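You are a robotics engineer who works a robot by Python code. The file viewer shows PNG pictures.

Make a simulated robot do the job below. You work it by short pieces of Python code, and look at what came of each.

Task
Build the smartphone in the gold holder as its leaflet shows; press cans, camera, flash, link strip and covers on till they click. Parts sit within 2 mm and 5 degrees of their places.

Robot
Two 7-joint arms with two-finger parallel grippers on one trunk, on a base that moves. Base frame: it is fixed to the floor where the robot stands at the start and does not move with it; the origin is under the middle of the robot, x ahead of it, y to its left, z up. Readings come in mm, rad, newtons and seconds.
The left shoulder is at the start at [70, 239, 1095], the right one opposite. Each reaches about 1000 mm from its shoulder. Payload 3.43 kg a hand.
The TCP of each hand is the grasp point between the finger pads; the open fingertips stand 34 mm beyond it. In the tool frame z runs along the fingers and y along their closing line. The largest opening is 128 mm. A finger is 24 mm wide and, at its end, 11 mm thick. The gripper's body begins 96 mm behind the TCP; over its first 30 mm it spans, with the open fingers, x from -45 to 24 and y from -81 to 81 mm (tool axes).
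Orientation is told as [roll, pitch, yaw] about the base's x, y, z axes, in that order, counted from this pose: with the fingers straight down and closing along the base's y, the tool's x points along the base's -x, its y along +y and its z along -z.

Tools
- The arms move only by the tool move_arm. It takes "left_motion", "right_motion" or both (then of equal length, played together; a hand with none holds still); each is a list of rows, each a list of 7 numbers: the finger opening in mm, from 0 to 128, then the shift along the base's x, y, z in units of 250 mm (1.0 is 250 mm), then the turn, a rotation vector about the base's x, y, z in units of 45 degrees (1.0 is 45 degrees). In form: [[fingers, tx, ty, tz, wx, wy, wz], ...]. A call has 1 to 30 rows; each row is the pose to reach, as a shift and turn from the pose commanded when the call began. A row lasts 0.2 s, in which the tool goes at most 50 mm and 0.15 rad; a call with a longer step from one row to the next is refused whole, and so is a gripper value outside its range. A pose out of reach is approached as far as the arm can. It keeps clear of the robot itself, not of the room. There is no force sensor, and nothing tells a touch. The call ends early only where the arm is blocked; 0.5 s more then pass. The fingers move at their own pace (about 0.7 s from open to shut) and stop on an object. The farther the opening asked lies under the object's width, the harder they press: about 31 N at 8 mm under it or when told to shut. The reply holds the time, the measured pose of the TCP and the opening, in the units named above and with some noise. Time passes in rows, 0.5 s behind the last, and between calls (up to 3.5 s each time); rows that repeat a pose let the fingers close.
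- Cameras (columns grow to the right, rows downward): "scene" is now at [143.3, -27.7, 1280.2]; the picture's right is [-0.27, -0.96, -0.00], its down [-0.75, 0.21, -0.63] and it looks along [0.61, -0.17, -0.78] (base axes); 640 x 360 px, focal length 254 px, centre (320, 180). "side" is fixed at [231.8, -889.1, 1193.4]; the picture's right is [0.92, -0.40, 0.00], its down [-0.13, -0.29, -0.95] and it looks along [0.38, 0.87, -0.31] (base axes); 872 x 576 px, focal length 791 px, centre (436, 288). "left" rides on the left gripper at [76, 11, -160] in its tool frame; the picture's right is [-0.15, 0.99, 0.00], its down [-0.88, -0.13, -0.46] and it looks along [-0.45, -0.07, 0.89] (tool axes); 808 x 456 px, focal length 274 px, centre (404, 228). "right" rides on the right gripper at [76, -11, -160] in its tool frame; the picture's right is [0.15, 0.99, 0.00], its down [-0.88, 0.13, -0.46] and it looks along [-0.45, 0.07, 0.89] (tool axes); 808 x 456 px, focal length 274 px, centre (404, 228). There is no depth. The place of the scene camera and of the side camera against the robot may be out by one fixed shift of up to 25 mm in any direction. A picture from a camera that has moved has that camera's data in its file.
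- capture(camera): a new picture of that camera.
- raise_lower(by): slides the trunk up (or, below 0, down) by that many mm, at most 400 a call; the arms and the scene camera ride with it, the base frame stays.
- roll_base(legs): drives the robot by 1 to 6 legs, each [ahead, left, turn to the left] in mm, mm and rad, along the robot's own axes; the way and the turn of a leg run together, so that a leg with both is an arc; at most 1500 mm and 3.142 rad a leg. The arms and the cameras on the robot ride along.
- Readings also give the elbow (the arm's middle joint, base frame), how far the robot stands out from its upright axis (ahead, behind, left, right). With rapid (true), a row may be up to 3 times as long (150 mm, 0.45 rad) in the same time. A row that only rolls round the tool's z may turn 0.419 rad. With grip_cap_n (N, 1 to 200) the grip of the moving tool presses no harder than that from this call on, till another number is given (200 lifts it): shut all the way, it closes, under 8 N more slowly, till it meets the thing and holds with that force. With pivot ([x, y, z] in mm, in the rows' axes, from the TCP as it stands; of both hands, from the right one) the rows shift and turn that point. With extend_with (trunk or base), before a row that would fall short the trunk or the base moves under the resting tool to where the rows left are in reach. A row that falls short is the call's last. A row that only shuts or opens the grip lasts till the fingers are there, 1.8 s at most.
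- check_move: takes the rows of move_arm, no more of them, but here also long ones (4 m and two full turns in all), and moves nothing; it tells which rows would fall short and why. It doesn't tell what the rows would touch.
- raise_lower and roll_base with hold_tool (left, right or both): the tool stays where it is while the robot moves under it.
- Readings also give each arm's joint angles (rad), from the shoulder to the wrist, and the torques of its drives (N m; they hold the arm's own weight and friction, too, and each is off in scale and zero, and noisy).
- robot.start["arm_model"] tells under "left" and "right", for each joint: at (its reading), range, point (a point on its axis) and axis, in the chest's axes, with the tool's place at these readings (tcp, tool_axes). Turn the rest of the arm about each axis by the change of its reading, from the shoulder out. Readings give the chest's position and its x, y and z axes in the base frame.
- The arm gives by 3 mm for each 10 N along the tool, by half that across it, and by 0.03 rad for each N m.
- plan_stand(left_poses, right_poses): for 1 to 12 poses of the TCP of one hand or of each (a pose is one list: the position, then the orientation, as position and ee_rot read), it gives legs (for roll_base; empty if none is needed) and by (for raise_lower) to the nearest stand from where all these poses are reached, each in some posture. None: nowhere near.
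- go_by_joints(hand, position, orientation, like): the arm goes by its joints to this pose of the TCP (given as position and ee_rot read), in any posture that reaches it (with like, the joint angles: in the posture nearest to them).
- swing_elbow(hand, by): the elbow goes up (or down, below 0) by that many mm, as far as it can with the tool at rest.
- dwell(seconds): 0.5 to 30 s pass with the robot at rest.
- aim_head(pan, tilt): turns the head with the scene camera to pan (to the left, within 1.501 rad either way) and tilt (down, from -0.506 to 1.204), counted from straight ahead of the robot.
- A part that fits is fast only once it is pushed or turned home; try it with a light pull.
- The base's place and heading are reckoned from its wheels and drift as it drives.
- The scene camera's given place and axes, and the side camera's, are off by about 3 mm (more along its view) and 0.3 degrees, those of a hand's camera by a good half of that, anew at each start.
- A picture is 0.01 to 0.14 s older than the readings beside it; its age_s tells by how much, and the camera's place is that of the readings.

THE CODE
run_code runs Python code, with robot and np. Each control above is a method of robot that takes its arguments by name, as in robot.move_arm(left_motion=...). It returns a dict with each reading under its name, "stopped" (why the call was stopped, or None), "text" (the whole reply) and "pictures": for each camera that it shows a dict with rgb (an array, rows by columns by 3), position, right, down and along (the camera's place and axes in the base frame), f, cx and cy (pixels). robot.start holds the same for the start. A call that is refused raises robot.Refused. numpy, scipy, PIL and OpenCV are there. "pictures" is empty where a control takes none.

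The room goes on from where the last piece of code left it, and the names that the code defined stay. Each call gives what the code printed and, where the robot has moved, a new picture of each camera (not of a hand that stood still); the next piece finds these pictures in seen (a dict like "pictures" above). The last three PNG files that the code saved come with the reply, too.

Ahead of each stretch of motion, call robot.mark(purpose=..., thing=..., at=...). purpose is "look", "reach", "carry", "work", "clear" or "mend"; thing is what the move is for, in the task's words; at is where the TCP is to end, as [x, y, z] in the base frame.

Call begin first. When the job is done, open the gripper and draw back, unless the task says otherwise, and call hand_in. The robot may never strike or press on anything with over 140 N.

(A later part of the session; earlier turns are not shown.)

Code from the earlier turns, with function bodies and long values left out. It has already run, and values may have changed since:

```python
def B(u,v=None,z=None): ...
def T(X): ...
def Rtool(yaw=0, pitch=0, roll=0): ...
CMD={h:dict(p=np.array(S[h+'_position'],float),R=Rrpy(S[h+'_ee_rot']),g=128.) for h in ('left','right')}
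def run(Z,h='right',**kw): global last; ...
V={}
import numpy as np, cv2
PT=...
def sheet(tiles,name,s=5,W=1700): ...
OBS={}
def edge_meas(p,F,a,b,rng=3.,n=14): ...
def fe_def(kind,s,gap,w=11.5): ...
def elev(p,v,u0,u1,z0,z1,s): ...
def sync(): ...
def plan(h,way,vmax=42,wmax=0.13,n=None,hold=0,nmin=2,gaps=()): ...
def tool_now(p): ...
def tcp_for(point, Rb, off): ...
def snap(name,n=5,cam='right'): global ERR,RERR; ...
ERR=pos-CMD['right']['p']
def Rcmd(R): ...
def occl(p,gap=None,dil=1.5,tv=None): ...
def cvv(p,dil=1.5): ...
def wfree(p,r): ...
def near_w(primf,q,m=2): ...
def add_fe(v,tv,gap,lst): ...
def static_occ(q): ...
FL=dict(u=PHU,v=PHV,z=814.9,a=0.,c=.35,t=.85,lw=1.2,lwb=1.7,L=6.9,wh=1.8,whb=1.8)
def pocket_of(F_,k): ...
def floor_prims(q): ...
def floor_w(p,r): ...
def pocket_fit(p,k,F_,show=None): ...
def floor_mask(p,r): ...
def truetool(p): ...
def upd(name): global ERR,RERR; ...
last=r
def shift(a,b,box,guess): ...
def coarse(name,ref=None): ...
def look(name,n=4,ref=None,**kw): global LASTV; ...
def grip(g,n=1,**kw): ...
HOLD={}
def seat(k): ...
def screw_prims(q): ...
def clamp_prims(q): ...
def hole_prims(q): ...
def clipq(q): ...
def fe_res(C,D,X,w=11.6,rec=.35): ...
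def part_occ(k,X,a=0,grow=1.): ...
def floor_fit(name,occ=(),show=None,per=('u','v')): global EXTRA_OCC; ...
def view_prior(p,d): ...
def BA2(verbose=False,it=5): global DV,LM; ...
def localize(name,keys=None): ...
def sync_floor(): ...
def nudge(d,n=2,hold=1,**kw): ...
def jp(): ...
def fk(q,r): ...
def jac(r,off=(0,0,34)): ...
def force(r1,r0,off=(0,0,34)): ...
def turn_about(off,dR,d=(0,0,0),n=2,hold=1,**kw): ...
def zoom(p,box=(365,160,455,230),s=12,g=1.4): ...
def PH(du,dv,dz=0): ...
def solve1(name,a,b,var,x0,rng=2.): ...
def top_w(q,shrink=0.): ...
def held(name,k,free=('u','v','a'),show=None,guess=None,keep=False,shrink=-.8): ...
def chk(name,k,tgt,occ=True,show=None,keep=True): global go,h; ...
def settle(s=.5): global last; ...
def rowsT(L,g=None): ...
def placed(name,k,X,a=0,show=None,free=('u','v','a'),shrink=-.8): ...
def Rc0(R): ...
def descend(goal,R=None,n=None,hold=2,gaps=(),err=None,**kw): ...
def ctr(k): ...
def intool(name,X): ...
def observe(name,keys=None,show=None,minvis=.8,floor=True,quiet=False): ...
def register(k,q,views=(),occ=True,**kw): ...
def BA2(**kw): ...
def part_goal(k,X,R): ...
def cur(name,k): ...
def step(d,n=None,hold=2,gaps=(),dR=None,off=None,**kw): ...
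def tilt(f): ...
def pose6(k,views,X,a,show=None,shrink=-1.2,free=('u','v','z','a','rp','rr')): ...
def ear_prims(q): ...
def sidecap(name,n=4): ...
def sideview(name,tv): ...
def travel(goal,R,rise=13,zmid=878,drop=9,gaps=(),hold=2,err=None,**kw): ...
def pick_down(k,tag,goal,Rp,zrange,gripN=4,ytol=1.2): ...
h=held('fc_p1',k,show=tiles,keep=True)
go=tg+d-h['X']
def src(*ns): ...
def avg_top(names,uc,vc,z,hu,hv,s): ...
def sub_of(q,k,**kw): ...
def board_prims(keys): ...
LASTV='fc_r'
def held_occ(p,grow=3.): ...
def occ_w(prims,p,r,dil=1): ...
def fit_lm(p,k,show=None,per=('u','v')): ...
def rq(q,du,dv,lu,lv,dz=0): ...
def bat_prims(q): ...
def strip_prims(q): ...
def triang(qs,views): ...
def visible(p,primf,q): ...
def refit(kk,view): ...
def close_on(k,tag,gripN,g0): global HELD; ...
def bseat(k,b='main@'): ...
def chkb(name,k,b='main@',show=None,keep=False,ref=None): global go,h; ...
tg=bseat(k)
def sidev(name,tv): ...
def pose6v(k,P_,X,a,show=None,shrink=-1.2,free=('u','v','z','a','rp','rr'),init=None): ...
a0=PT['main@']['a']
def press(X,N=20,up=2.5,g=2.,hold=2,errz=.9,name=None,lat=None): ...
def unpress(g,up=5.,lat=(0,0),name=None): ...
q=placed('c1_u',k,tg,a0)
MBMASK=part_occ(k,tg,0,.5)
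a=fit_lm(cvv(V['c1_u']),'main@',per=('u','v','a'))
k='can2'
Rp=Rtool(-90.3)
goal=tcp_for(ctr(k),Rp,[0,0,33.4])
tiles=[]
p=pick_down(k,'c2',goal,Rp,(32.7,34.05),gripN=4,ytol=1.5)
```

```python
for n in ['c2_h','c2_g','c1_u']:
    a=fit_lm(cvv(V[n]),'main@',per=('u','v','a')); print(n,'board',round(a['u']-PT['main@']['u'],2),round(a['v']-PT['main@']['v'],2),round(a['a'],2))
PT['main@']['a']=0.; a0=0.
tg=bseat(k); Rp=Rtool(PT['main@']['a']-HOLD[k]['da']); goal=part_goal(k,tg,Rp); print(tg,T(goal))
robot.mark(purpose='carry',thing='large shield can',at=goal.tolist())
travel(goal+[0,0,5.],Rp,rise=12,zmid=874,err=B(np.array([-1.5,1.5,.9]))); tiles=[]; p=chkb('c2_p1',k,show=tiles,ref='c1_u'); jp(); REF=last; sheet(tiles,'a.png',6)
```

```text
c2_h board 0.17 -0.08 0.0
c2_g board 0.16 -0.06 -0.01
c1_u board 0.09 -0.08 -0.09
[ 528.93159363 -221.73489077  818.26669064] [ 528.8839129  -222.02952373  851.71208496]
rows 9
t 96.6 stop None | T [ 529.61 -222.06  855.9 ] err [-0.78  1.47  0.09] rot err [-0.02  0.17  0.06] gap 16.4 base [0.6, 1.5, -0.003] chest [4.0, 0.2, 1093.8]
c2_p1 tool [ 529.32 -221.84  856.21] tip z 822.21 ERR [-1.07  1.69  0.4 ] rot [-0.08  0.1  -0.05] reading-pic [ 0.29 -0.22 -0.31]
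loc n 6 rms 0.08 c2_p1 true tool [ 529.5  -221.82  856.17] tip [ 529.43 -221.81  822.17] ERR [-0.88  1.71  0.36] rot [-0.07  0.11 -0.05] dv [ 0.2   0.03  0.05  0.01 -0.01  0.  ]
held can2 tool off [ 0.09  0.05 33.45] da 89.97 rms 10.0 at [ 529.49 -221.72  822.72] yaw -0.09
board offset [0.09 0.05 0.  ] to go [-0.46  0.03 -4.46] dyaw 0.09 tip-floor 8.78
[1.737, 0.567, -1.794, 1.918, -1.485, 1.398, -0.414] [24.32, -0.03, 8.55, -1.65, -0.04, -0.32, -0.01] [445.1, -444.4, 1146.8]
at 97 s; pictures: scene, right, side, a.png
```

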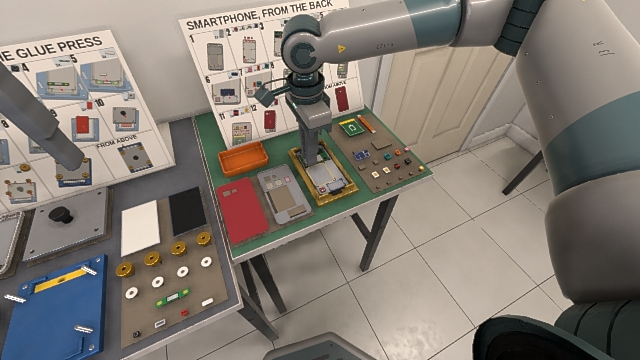

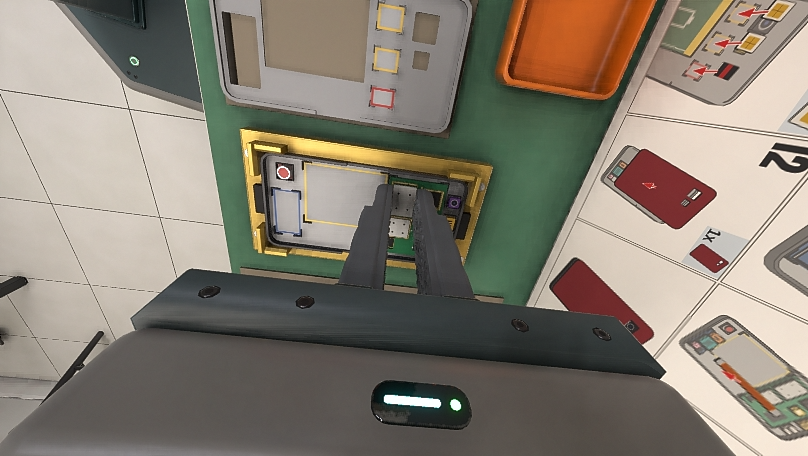

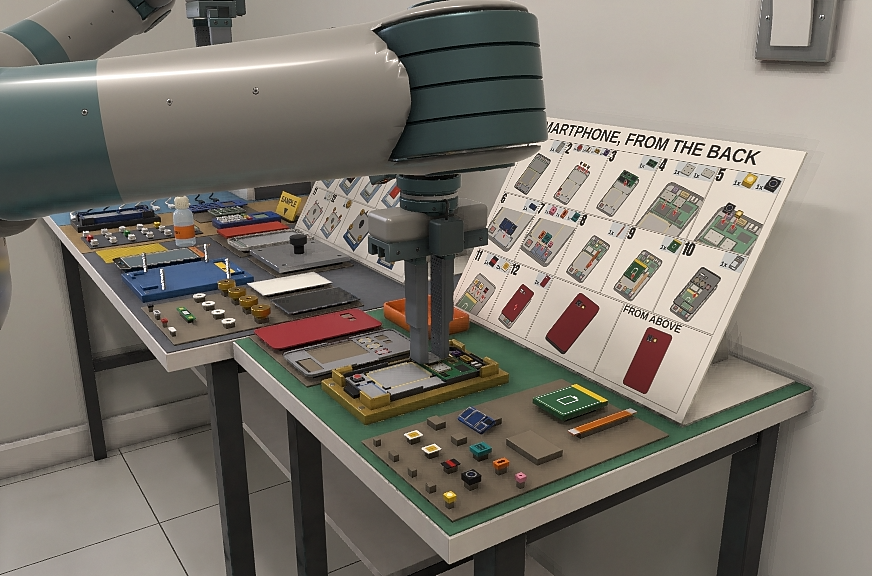

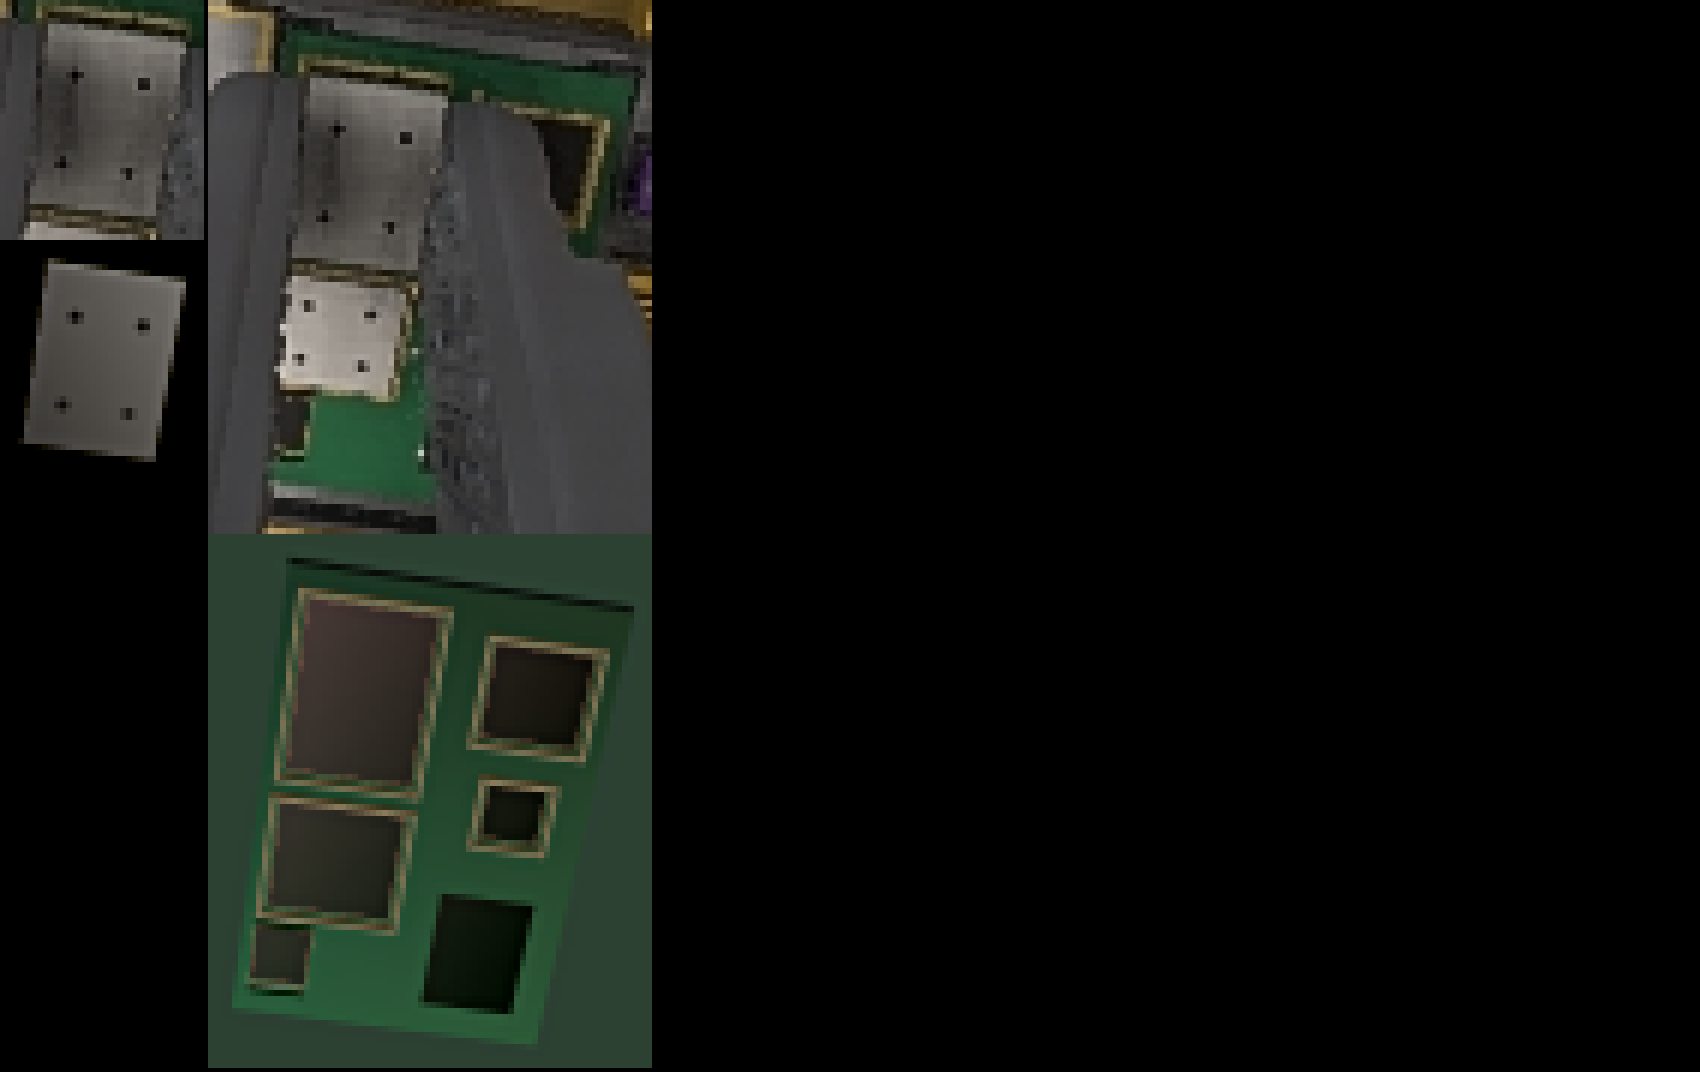

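```python
step([-0.3,0.15,-3.1],n=2); p=chkb('c2_p2',k,keep=True); print(force(last,REF)[0].round(1))
```

```text
step [-0.3   0.15 -3.1 ]
t 97.5 stop None | T [ 529.09 -220.96  852.5 ] err [-0.99  2.42 -0.21] rot err [-0.14  0.17  0.06] gap 16.4 base [0.6, 1.5, -0.003] chest [4.0, 0.2, 1093.8]
c2_p2 tool [ 529.3  -221.06  853.91] tip z 819.91 ERR [-0.79  2.32  1.2 ] rot [-0.22  0.05 -0.02] reading-pic [-0.21  0.11 -1.41]
loc n 5 rms 0.04 c2_p2 true tool [ 529.21 -221.46  853.36] tip [ 529.17 -221.54  819.36] ERR [-0.88  1.92  0.65] rot [-0.21  0.07 -0.04] dv [-0.08  0.11  0.66  0.01 -0.02  0.01]
held can2 tool off [ 0.26  0.05 33.44] da 89.56 rms 9.8 at [ 529.22 -221.45  819.91] yaw -0.08
board offset [0.29 0.09 0.  ] to go [ 0.   -0.2  -1.65] dyaw 0.08 tip-floor 5.97
[-0.4  0.1  0.4]
at 98 s; pictures: scene, side
```

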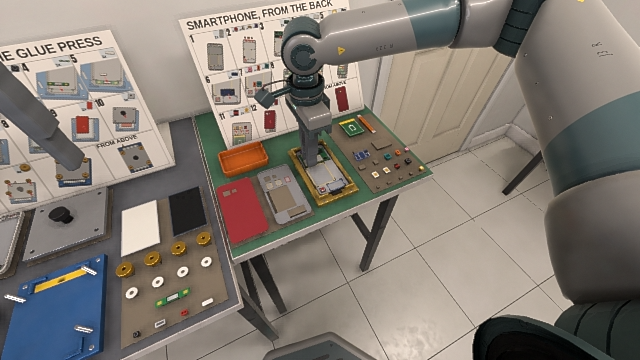

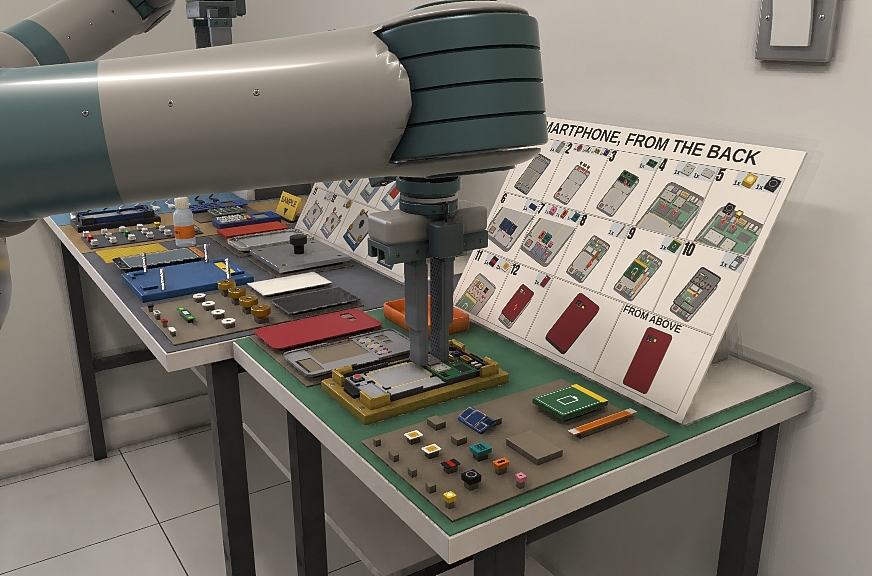

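```python
robot.mark(purpose='clear',thing='large shield can',at=B(np.array([529.2,-221.5,857.])).tolist())
run(rowsT([[0,0,0],[0,0,0],[0,0,3.8]],21)); HELD=None; PT['main@']['mask']=MBMASK+part_occ(k,tg+[0,0,1],0,1.5)
p=look('c2_r'); sidecap('side16'); tiles=[]
q6=pose6v(k,[cvv(V['c2_r'],dil=0),sidev('side16','c2_r')],tg,a0,show=tiles,init=dict(z=tg[2]+1.),shrink=.5); sheet(tiles+[zoom(p,(370,165,440,235),1)],'a.png',10)
```

```text
t 99.0 stop None | T [ 529.57 -222.26  856.4 ] err [-0.51  1.12 -0.11] rot err [-0.14  0.23  0.06] gap 20.8 base [0.6, 1.5, -0.003] chest [4.0, 0.3, 1093.8]
c2_r tool [ 528.51 -221.24  857.26] tip z 823.26 ERR [-1.58  2.13  0.75] rot [-0.03  0.06 -0.06] reading-pic [ 1.07 -1.01 -0.86]
loc n 8 rms 0.09 c2_r true tool [ 529.15 -221.91  857.33] tip [ 529.12 -221.92  823.33] ERR [-0.93  1.47  0.81] rot [-0.11  0.05 -0.05] dv [ 0.55  0.46  0.28 -0.08 -0.   -0.  ]
can2 off [0.24 0.31 1.25] yaw -0.5 pitch -0.8 roll 0.6 rms 6.94
at 99 s; pictures: scene, right, side, a.png
```

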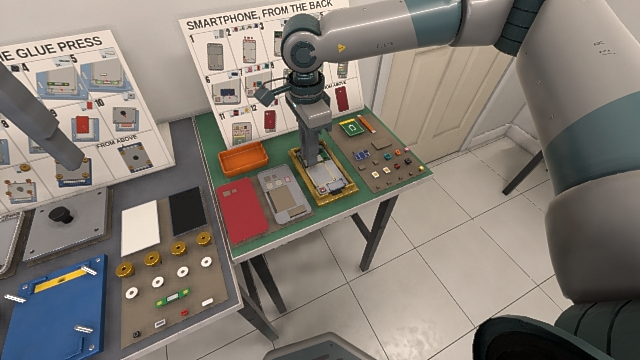

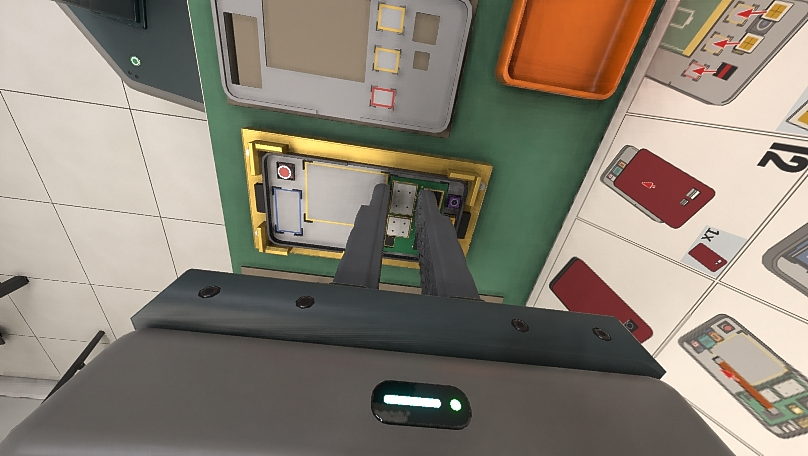

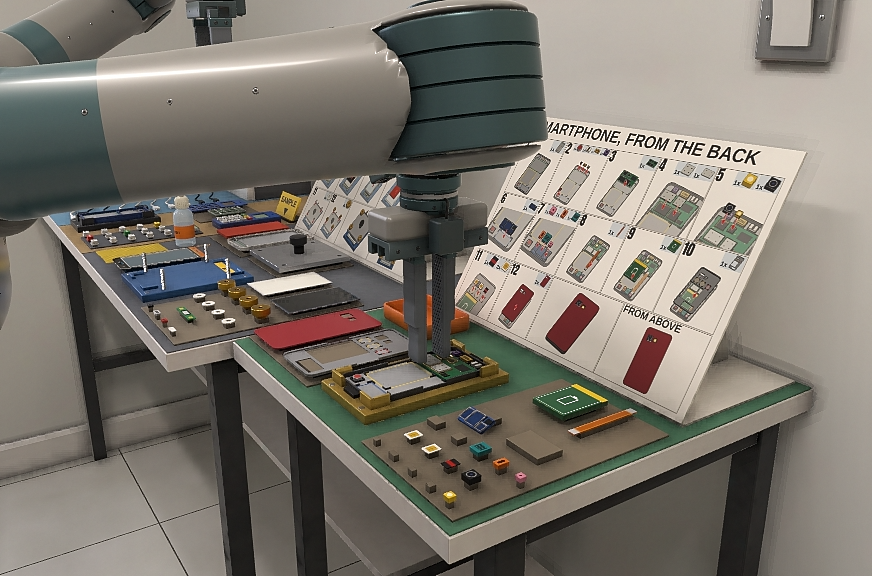

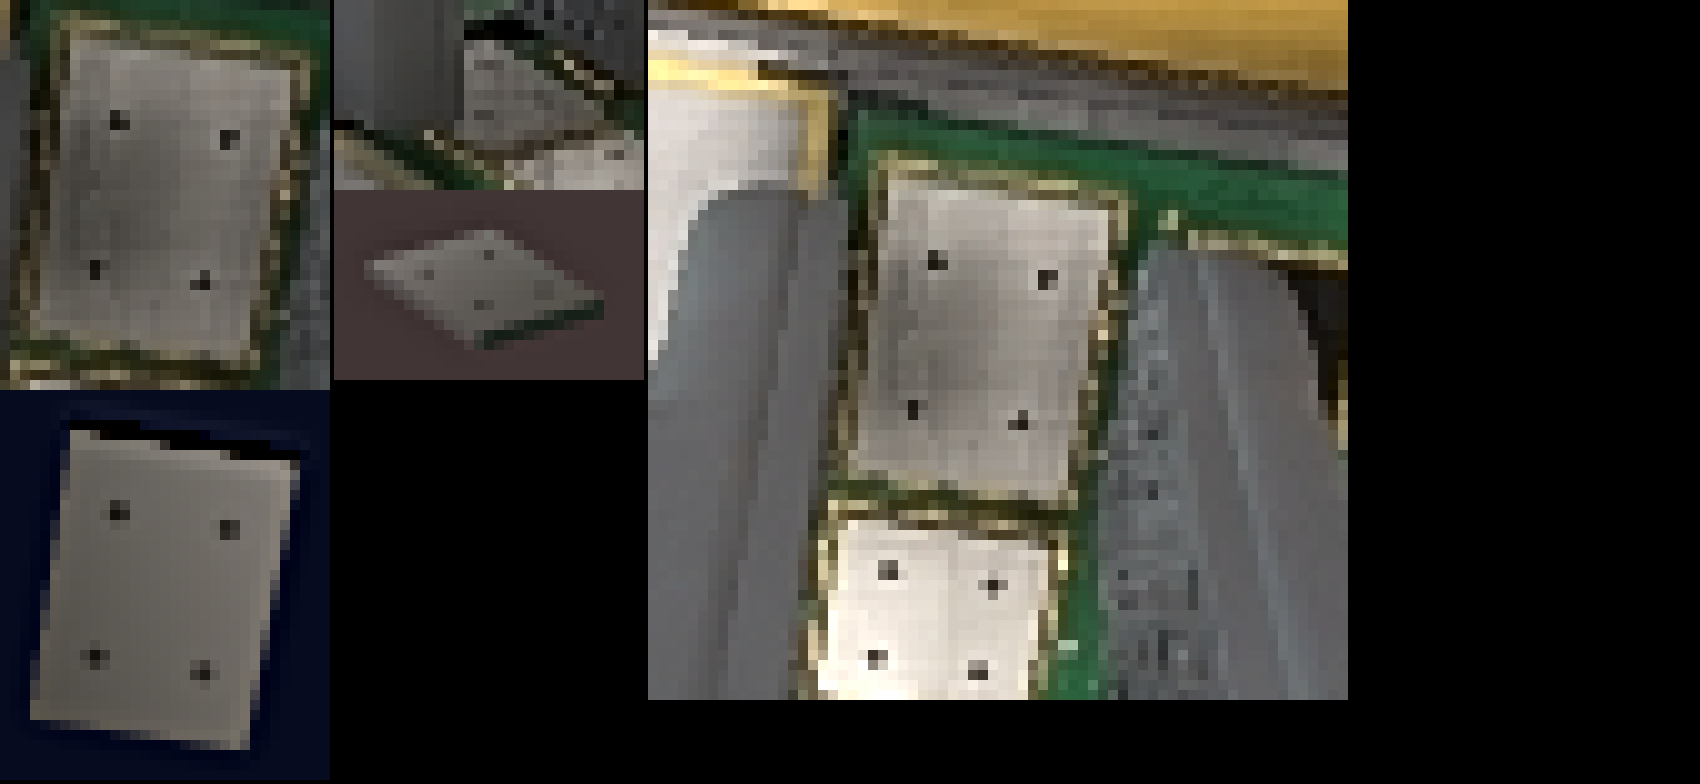

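```python
def press(X,N=20,up=0,g=2.,hold=2,errz=.9,name=None,lat=None):
    pos,R=truetool(V[LASTV]); tip=T(pos+34*R[:,2]); d=np.r_[X[:2]-tip[:2],0] if lat is None else np.r_[lat,0]; cz=CMD['right']['p'][2]
    zc=X[2]+35.-errz-cz; zf=zc-.3*N; L=[]
    if up: L+=[d*.5+[0,0,up],d+[0,0,up]]
    n0=len(L); z0=min(up,zc+3.2); L+=[d+[0,0,(up+z0)/2],d+[0,0,z0]]
    n=max(3,int(np.ceil((z0-zf)/2.8))); L+=[d+[0,0,z] for z in np.linspace(z0,zf,n+1)[1:]]; L+=[L[-1]]*hold
    Z=rowsT(L); Z[n0:,0]=g; robot.mark(purpose='work',thing=name,at=(B(np.r_[X[:2],X[2]+35.])).tolist()); print('press rows',len(Z),'dz %.1f'%zf)
    return run(Z,grip_cap_n=200)
def tipz(p): pos,R=truetool(p); return T(pos+34*R[:,2])[2]-FL['z']
press(tg+[.2,.2,0],N=21,hold=1,name='large shield can'); print('force',force(last,REF)[0].round(1))
p=look('c2_pr'); print('tip34-floor %.2f'%tipz(p))
```

```text
press rows 7 dz -10.4
t 100.7 stop None | T [ 529.58 -221.65  851.8 ] err [-0.52  1.34  5.73] rot err [-0.31  0.06 -0.11] gap 0.0 base [0.6, 1.5, -0.003] chest [2.9, 1.1, 1094.3]
force [  0.8   2.1 -12.5]
c2_pr tool [ 529.06 -221.77  853.21] tip z 819.21 ERR [-1.03  1.22  7.14] rot [-0.21 -0.03 -0.04] reading-pic [ 0.52  0.12 -1.41]
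loc n 7 rms 0.06 c2_pr true tool [ 528.89 -221.37  852.97] tip [ 528.9  -221.45  818.97] ERR [-1.21  1.62  6.91] rot [-0.22 -0.02 -0.1 ] dv [-0.01 -0.52  0.02 -0.01 -0.04  0.05]
tip34-floor 5.59
at 101 s; pictures: scene, right, side
```

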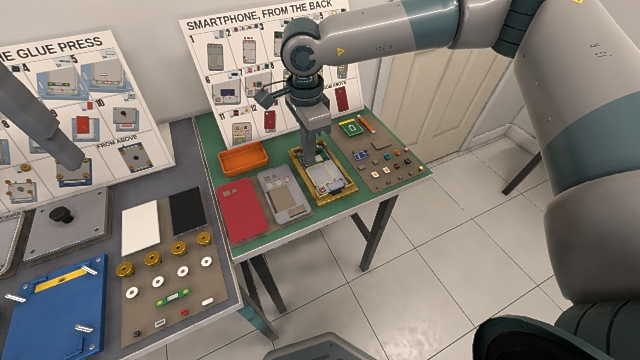

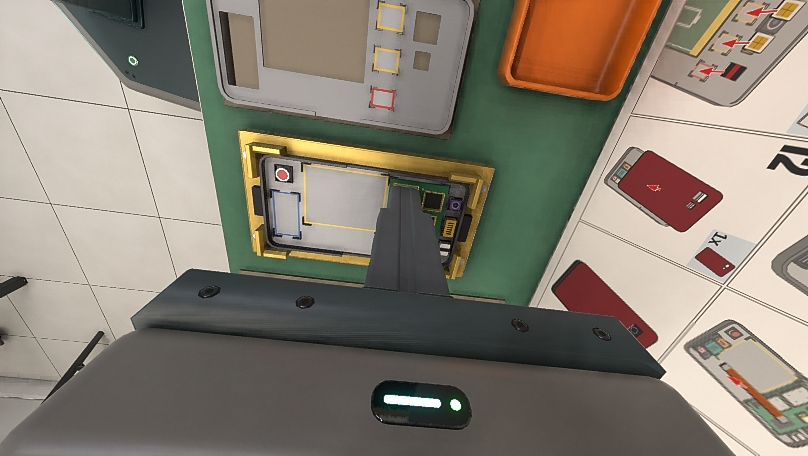

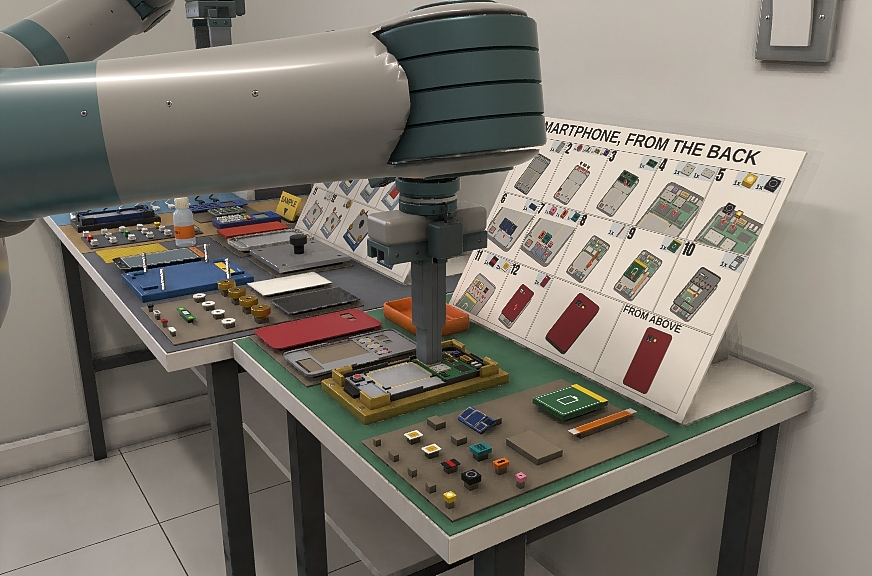

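```python
unpress(14,up=6,name='large shield can'); p=look('c2_u'); sidecap('side17'); tiles=[]
q6=pose6v(k,[cvv(V['c2_u'],dil=0),sidev('side17','c2_u')],tg,a0,show=tiles,init=dict(z=tg[2]+.5),shrink=.5); sheet(tiles+[zoom(p,(370,165,440,235),1)],'a.png',10)
print(ctr('flash'),ctr('cam'),PT['flash'],PT['cam'])
```

```text
t 101.9 stop None | T [ 529.42 -220.81  858.6 ] err [-0.67  2.18 -0.07] rot err [ 0.15  0.11 -0.05] gap 13.9 base [0.6, 1.5, -0.003] chest [3.3, 0.1, 1092.2]
c2_u tool [ 529.24 -220.5   859.82] tip z 825.82 ERR [-0.85  2.49  1.15] rot [ 0.15  0.01 -0.01] reading-pic [ 0.18 -0.31 -1.22]
loc n 7 rms 0.08 c2_u true tool [ 528.98 -220.94  859.54] tip [ 528.95 -220.82  825.54] ERR [-1.11  2.05  0.87] rot [ 0.12  0.06 -0.03] dv [-0.16  0.16  0.43 -0.02 -0.05 -0.01]
can2 off [ 0.32 -0.04  0.05] yaw -0.5 pitch 0.2 roll 0.5 rms 5.87
[ 396.11476531 -458.37355774  814.40699255] [ 428.62240613 -444.03607844  815.38964234] {'kind': 'box', 'u': np.float64(396.11476530516524), 'v': np.float64(-458.3735577387766), 'z': np.float64(814.4069925505235), 'a': np.float64(0.16119610437518714), 'lu': np.float64(8.257979784797264), 'lv': np.float64(8.215549007289827), 'h': np.float64(4.7557505997372385), 'dec': 'disc', 'd1': np.float64(4.753395462837526), 'd2': 0, 'pu': np.float64(5.571504896866437), 'pv': np.float64(5.37751681098496), 'ph': np.float64(7.144418239096235)} {'kind': 'box', 'u': np.float64(428.6224061261947), 'v': np.float64(-444.0360784403378), 'z': np.float64(815.3896423383474), 'a': np.float64(-0.6923625040501833), 'lu': np.float64(12.645196523283541), 'lv': np.float64(12.062791295125054), 'h': np.float64(5.932530335467487), 'dec': 'lens', 'd1': np.float64(9.274881065220569), 'd2': np.float64(7.721634941679463), 'pu': np.float64(9.156735358537631), 'pv': np.float64(8.845923581626565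), 'ph': np.float64(7.007387243273709)}
at 102 s; pictures: scene, right, side, a.png
```

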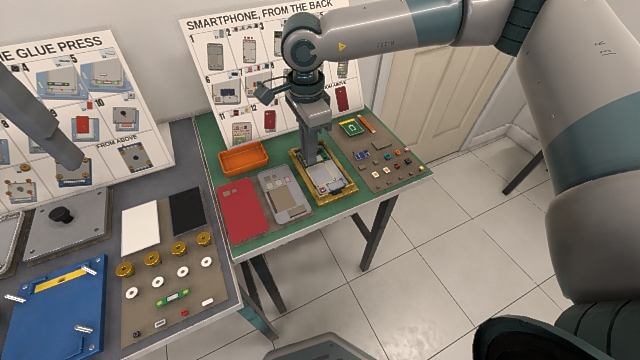

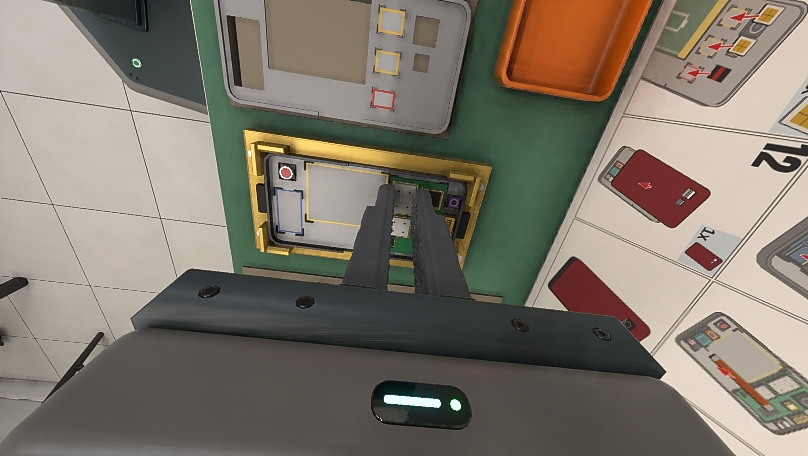

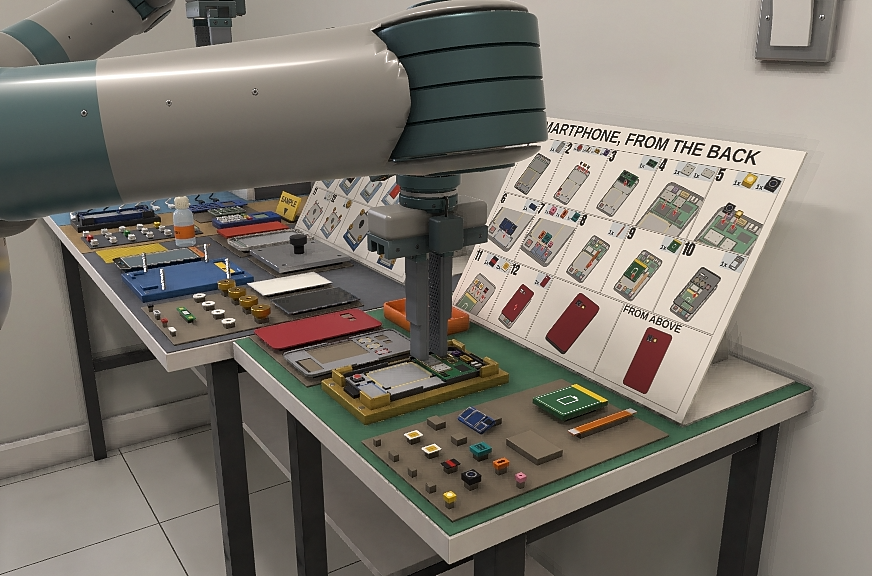

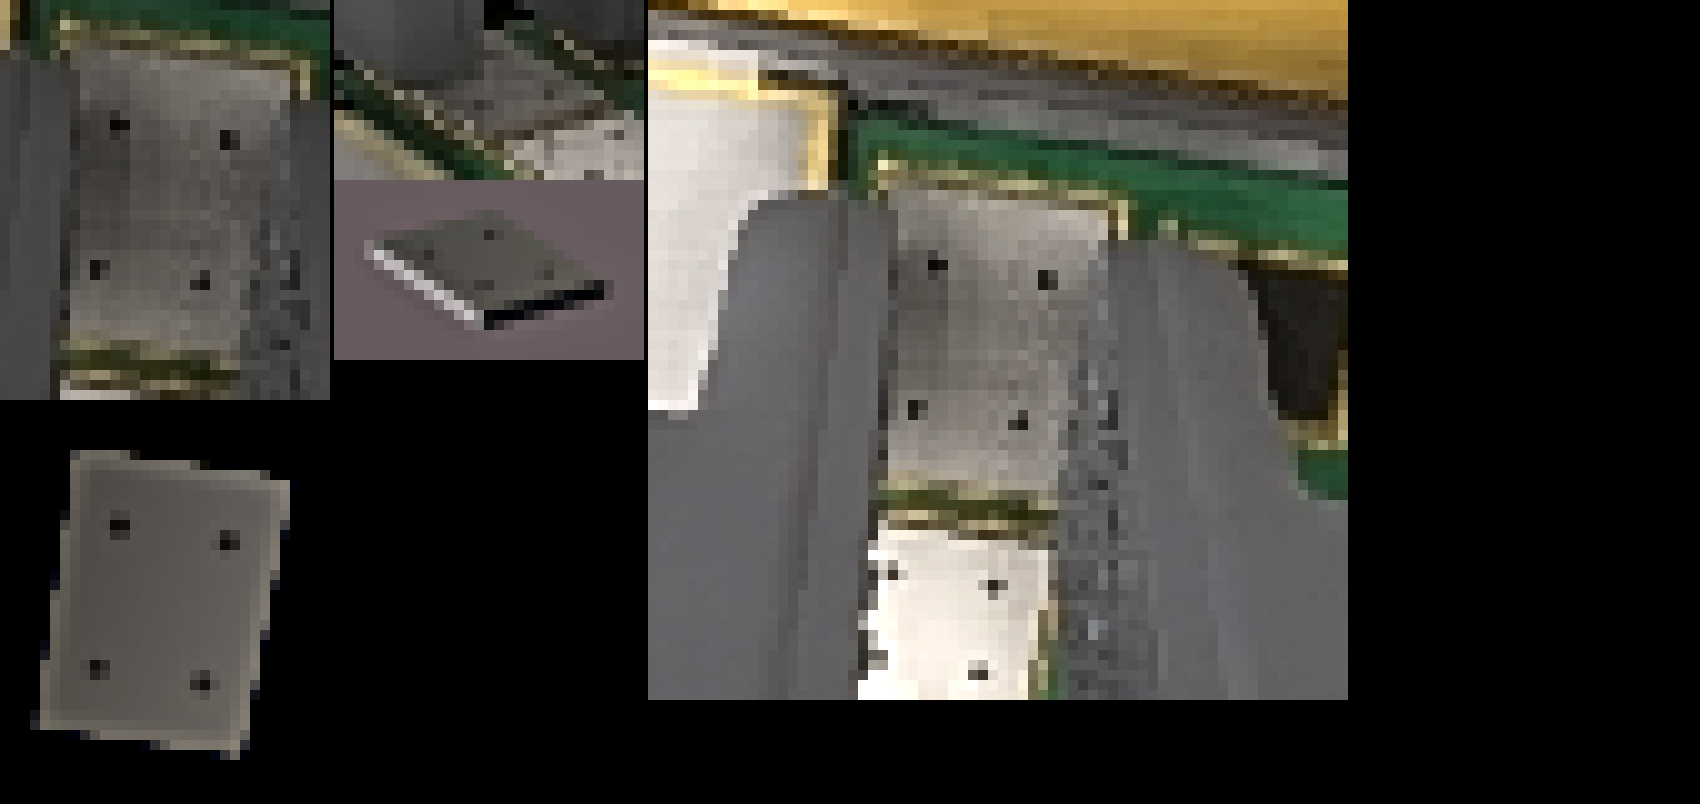

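```python
q=placed('c2_u',k,tg,a0); register(k,q,['c2_u']); MBMASK=MBMASK+part_occ(k,tg,0,.5); PT['main@']['mask']=MBMASK
for n in ['c2_u','c2_pr']:
    a=fit_lm(cvv(V[n]),'main@',per=('u','v','a')); print(n,'board',round(a['u']-PT['main@']['u'],2),round(a['v']-PT['main@']['v'],2),round(a['a'],2))
k='flash'; Rp=Rtool(-90.2); goal=tcp_for(ctr(k),Rp,[3,0,33.])
robot.mark(purpose='reach',thing='flash',at=goal.tolist())
travel(goal+[0,0,6.],Rp,rise=8,zmid=876); p=look('fl_h',ref='c1_h'); print('in tool',intool('fl_h',ctr(k)).round(2)); jp()
```

```text
placed can2 off seat [ 0.32 -0.15  0.  ] yaw 0.07 rms 8.5
{'can2@': (0.0, 0.0)}
c2_u board 0.1 0.09 -0.38
c2_pr board 0.12 0.15 -0.24
rows 14
t 104.7 stop None | T [ 396.74 -462.19  853.2 ] err [-0.74 -0.18  0.69] rot err [-0.19  0.11  0.14] gap 13.9 base [0.6, 1.5, -0.003] chest [3.8, 0.2, 1092.4]
fl_h tool [ 396.28 -461.3   854.89] tip z 820.89 ERR [-1.2   0.71  2.39] rot [-0.29  0.1   0.15] reading-pic [ 0.46 -0.89 -1.69]
loc n 10 rms 0.08 fl_h true tool [ 396.57 -460.38  853.86] tip [ 396.55 -460.47  819.86] ERR [-0.91  1.64  1.35] rot [-0.22  0.04  0.07] dv [ 0.35 -1.07  0.52  0.06  0.02  0.1 ]
in tool [ 2.11 -0.43 39.45]
[1.803, 1.232, -1.857, 2.171, -1.548, 1.475, -0.815] [14.02, -4.12, 8.05, -0.4, -0.11, -0.15, 0.12] [240.3, -632.4, 1124.0]
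at 105 s; pictures: scene, right, side
```

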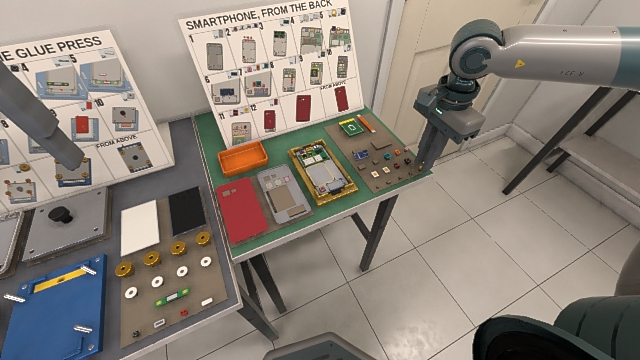

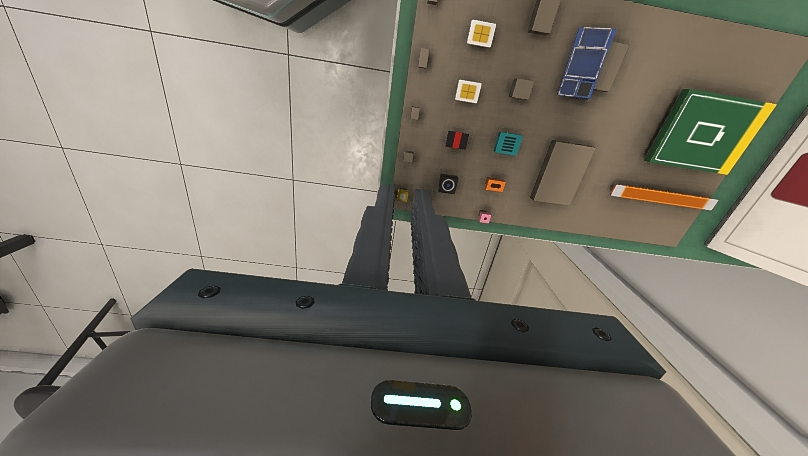

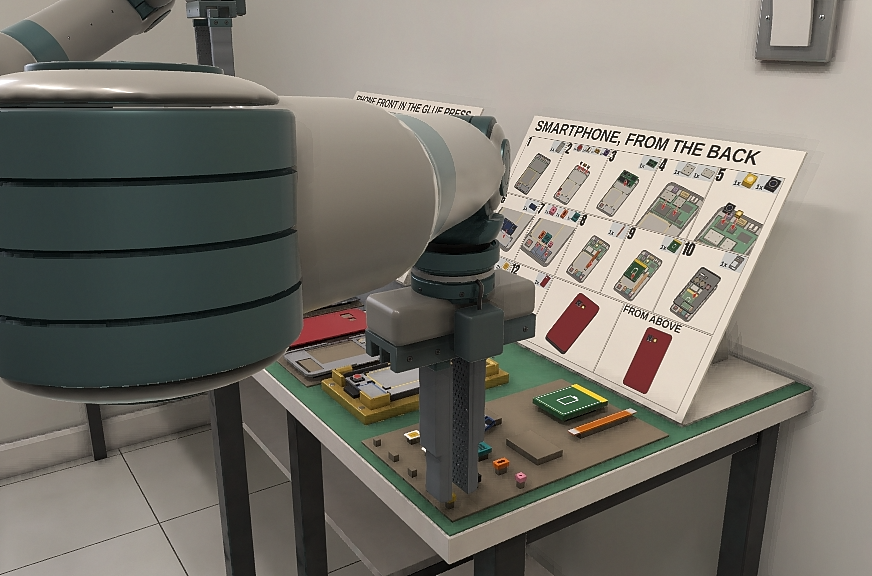

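```python
goal=tcp_for(ctr(k),Rp,[3,0,32.9]); tiles=[]
p=pick_down(k,'fl',goal,Rp,(32.0,33.9),gripN=4,ytol=1.3)
if tiles: sheet(tiles+[zoom(p,(370,175,440,225),1,2.2)],'a.png',12)
```

```text
step [-0.47 -0.99 -6.55]
t 105.9 stop None | T [ 395.93 -461.04  847.3 ] err [-1.08  1.97  1.34] rot err [-0.34  0.21  0.21] gap 13.9 base [0.6, 1.5, -0.003] chest [3.8, 0.2, 1092.4]
fl_d tool [ 395.71 -460.47  846.87] tip z 812.87 ERR [-1.3   2.54  0.91] rot [-0.25  0.04  0.14] reading-pic [ 0.22 -0.57  0.43]
loc n 10 rms 0.05 fl_d true tool [ 396.05 -461.5   846.59] tip [ 396.02 -461.59  812.59] ERR [-0.96  1.51  0.63] rot [-0.38  0.1   0.14] dv [ 0.41  0.46  0.73 -0.12 -0.07 -0.04]
in tool [ 3.21  0.09 32.17]
t 106.7 stop None | T [ 394.75 -462.56  845.9 ] err [-2.26  0.45 -0.06] rot err [-0.05  0.16 -0.25] gap 7.4 base [0.6, 1.5, -0.003] chest [3.8, 0.2, 1092.4]
[1.787, 1.239, -1.859, 2.168, -1.559, 1.459, -0.817] [14.38, -4.3, 8.65, -1.05, -0.07, -0.17, 0.02] [238.3, -634.6, 1119.2]
fl_g tool [ 395.59 -463.39  847.94] tip z 813.95 ERR [-1.43 -0.38  1.99] rot [ 0.07  0.04 -0.31] reading-pic [-0.84  0.84 -2.04]
loc n 9 rms 0.04 fl_g true tool [ 395.68 -462.07  846.52] tip [ 395.68 -461.91  812.52] ERR [-1.33  0.94  0.56] rot [ 0.05  0.04 -0.3 ] dv [ 0.27 -1.88  0.69 -0.03  0.   -0.02]
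in tool [ 3.55  0.4  32.13]
held flash tool off [ 3.26  0.15 32.12] da 94.87 rms 2.2 at [ 395.87 -458.66  814.41] yaw 4.31
at 107 s; pictures: scene, right, side, a.png
```

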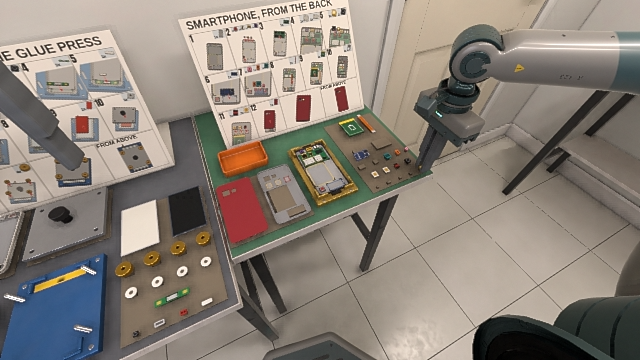

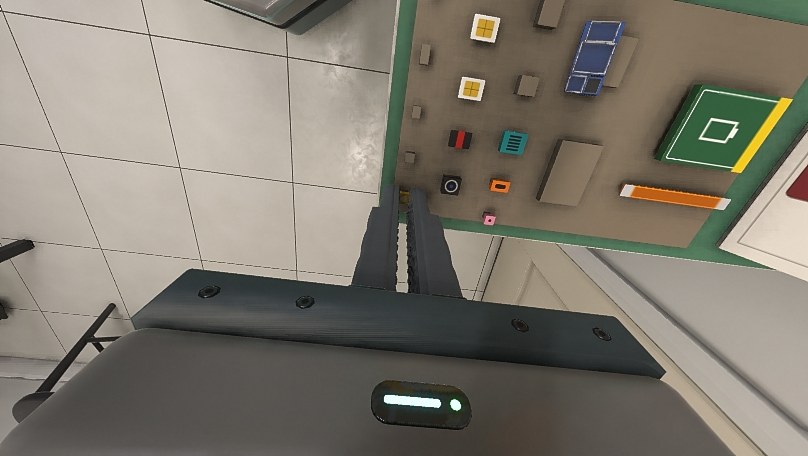

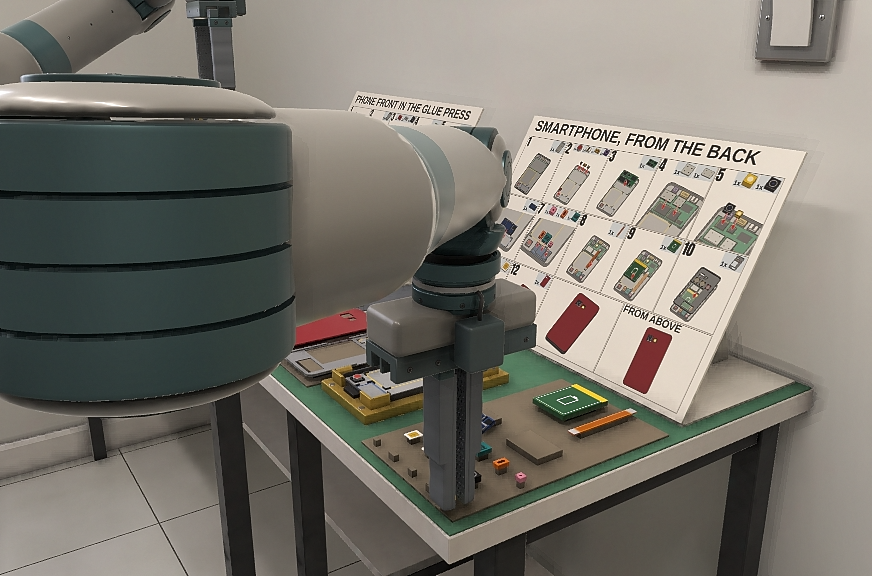

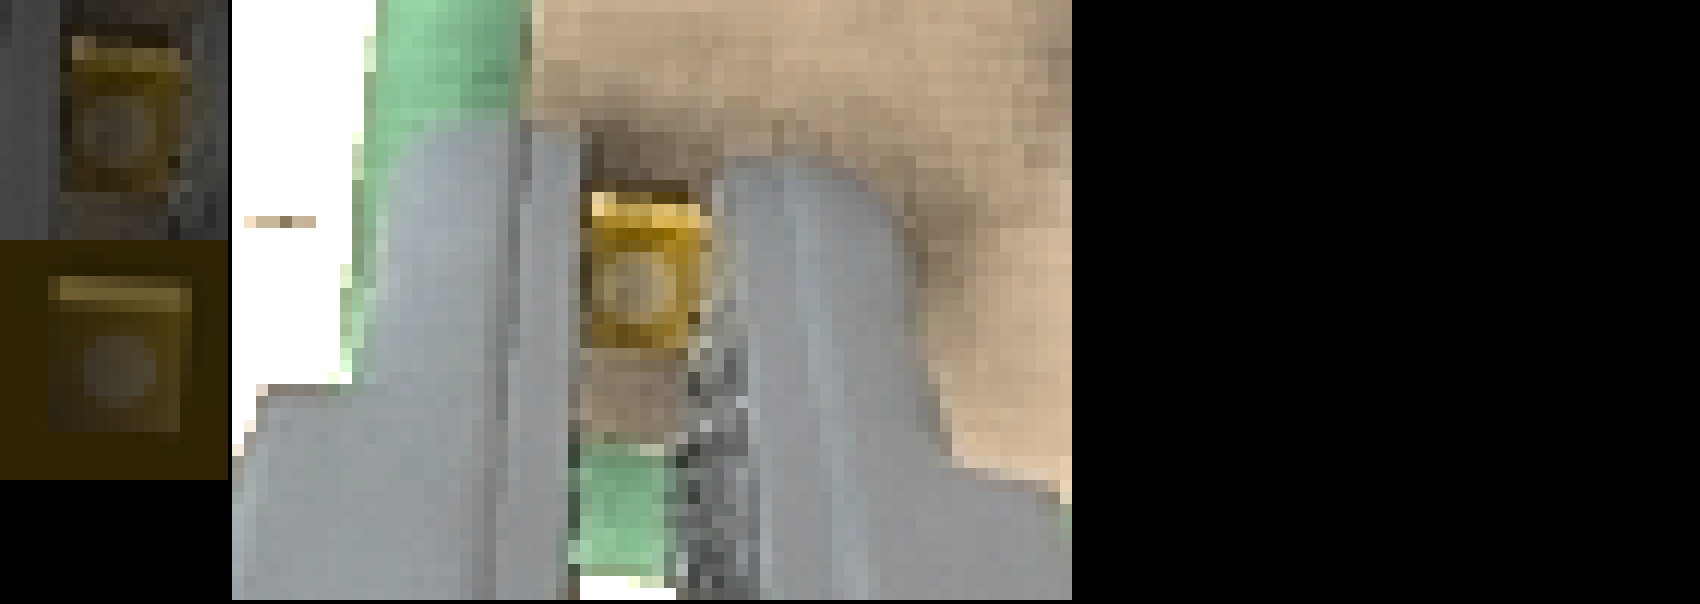

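```python
PT[k]['h']=5.; HOLD[k]['da']=90.; held('fl_g',k,free=('u','v'))
def chkb(name,k,b='main@',show=None,keep=False,ref=None,free=('u','v','a')):
    global go,h
    p=look(name,ref=ref); h=held(name,k,show=show,keep=keep,free=free); a=fit_lm(cvv(p),b,show); d=np.array([a['u']-PT[b]['u'],a['v']-PT[b]['v'],0]); go=bseat(k,b)+d-h['X']
    pos,R=truetool(p); print('board offset',d.round(2),'to go',go.round(2),'dyaw %.2f'%(PT[b]['a']-h['a']),'tip-floor %.2f'%(T(pos+34*R[:,2])[2]-FL['z'])); return p
PT['main@'].update(u=PT['main@']['u']+.18,v=PT['main@']['v']-.05,a=-.25); LM['main@']=ctr('main@'); OBS['main@']={}; a0=-.25
tg=bseat(k); Rp=Rtool(a0-90); goal=part_goal(k,tg,Rp); print(tg,T(goal))
robot.mark(purpose='carry',thing='flash',at=goal.tolist())
travel(goal+[0,0,5.],Rp,rise=12,zmid=878,err=B(np.array([-.9,1.5,.9]))); tiles=[]; p=chkb('fl_p1',k,show=tiles,ref='c1_u',free=('u','v')); jp(); REF=last; sheet(tiles,'a.png',8)
```

```text
held flash tool off [ 3.1   0.16 32.12] da 90.00 rms 2.0 at [ 395.87 -458.82  814.41] yaw -0.56
[ 551.6193009  -235.85246735  821.28700164] [ 551.44256996 -238.9514126   853.40996553]
rows 14
t 109.6 stop None | T [ 551.15 -238.21  857.8 ] err [-1.19  2.25  0.29] rot err [-0.02  0.11 -0.27] gap 7.4 base [0.6, 1.5, -0.003] chest [4.5, 1.6, 1098.1]
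fl_p1 tool [ 550.88 -238.3   858.47] tip z 824.47 ERR [-1.47  2.15  0.96] rot [ 0.18  0.12 -0.33] reading-pic [ 0.28  0.1  -0.67]
loc n 8 rms 0.08 fl_p1 true tool [ 551.7  -238.54  858.09] tip [ 551.68 -238.41  824.09] ERR [-0.64  1.91  0.58] rot [ 0.14  0.04 -0.3 ] dv [ 0.54 -0.01  0.5  -0.05  0.08  0.01]
held flash tool off [ 3.14  0.18 32.12] da 90.00 rms 2.0 at [ 551.9  -235.28  825.98] yaw -0.55
board offset [0.04 0.03 0.  ] to go [-0.24 -0.54 -4.69] dyaw 0.30 tip-floor 10.70
[1.719, 0.578, -1.782, 1.843, -1.485, 1.408, -0.49] [24.66, 0.14, 9.07, -0.72, -0.02, -0.35, 0.08] [440.8, -445.8, 1147.7]
at 110 s; pictures: scene, right, side, a.png
```

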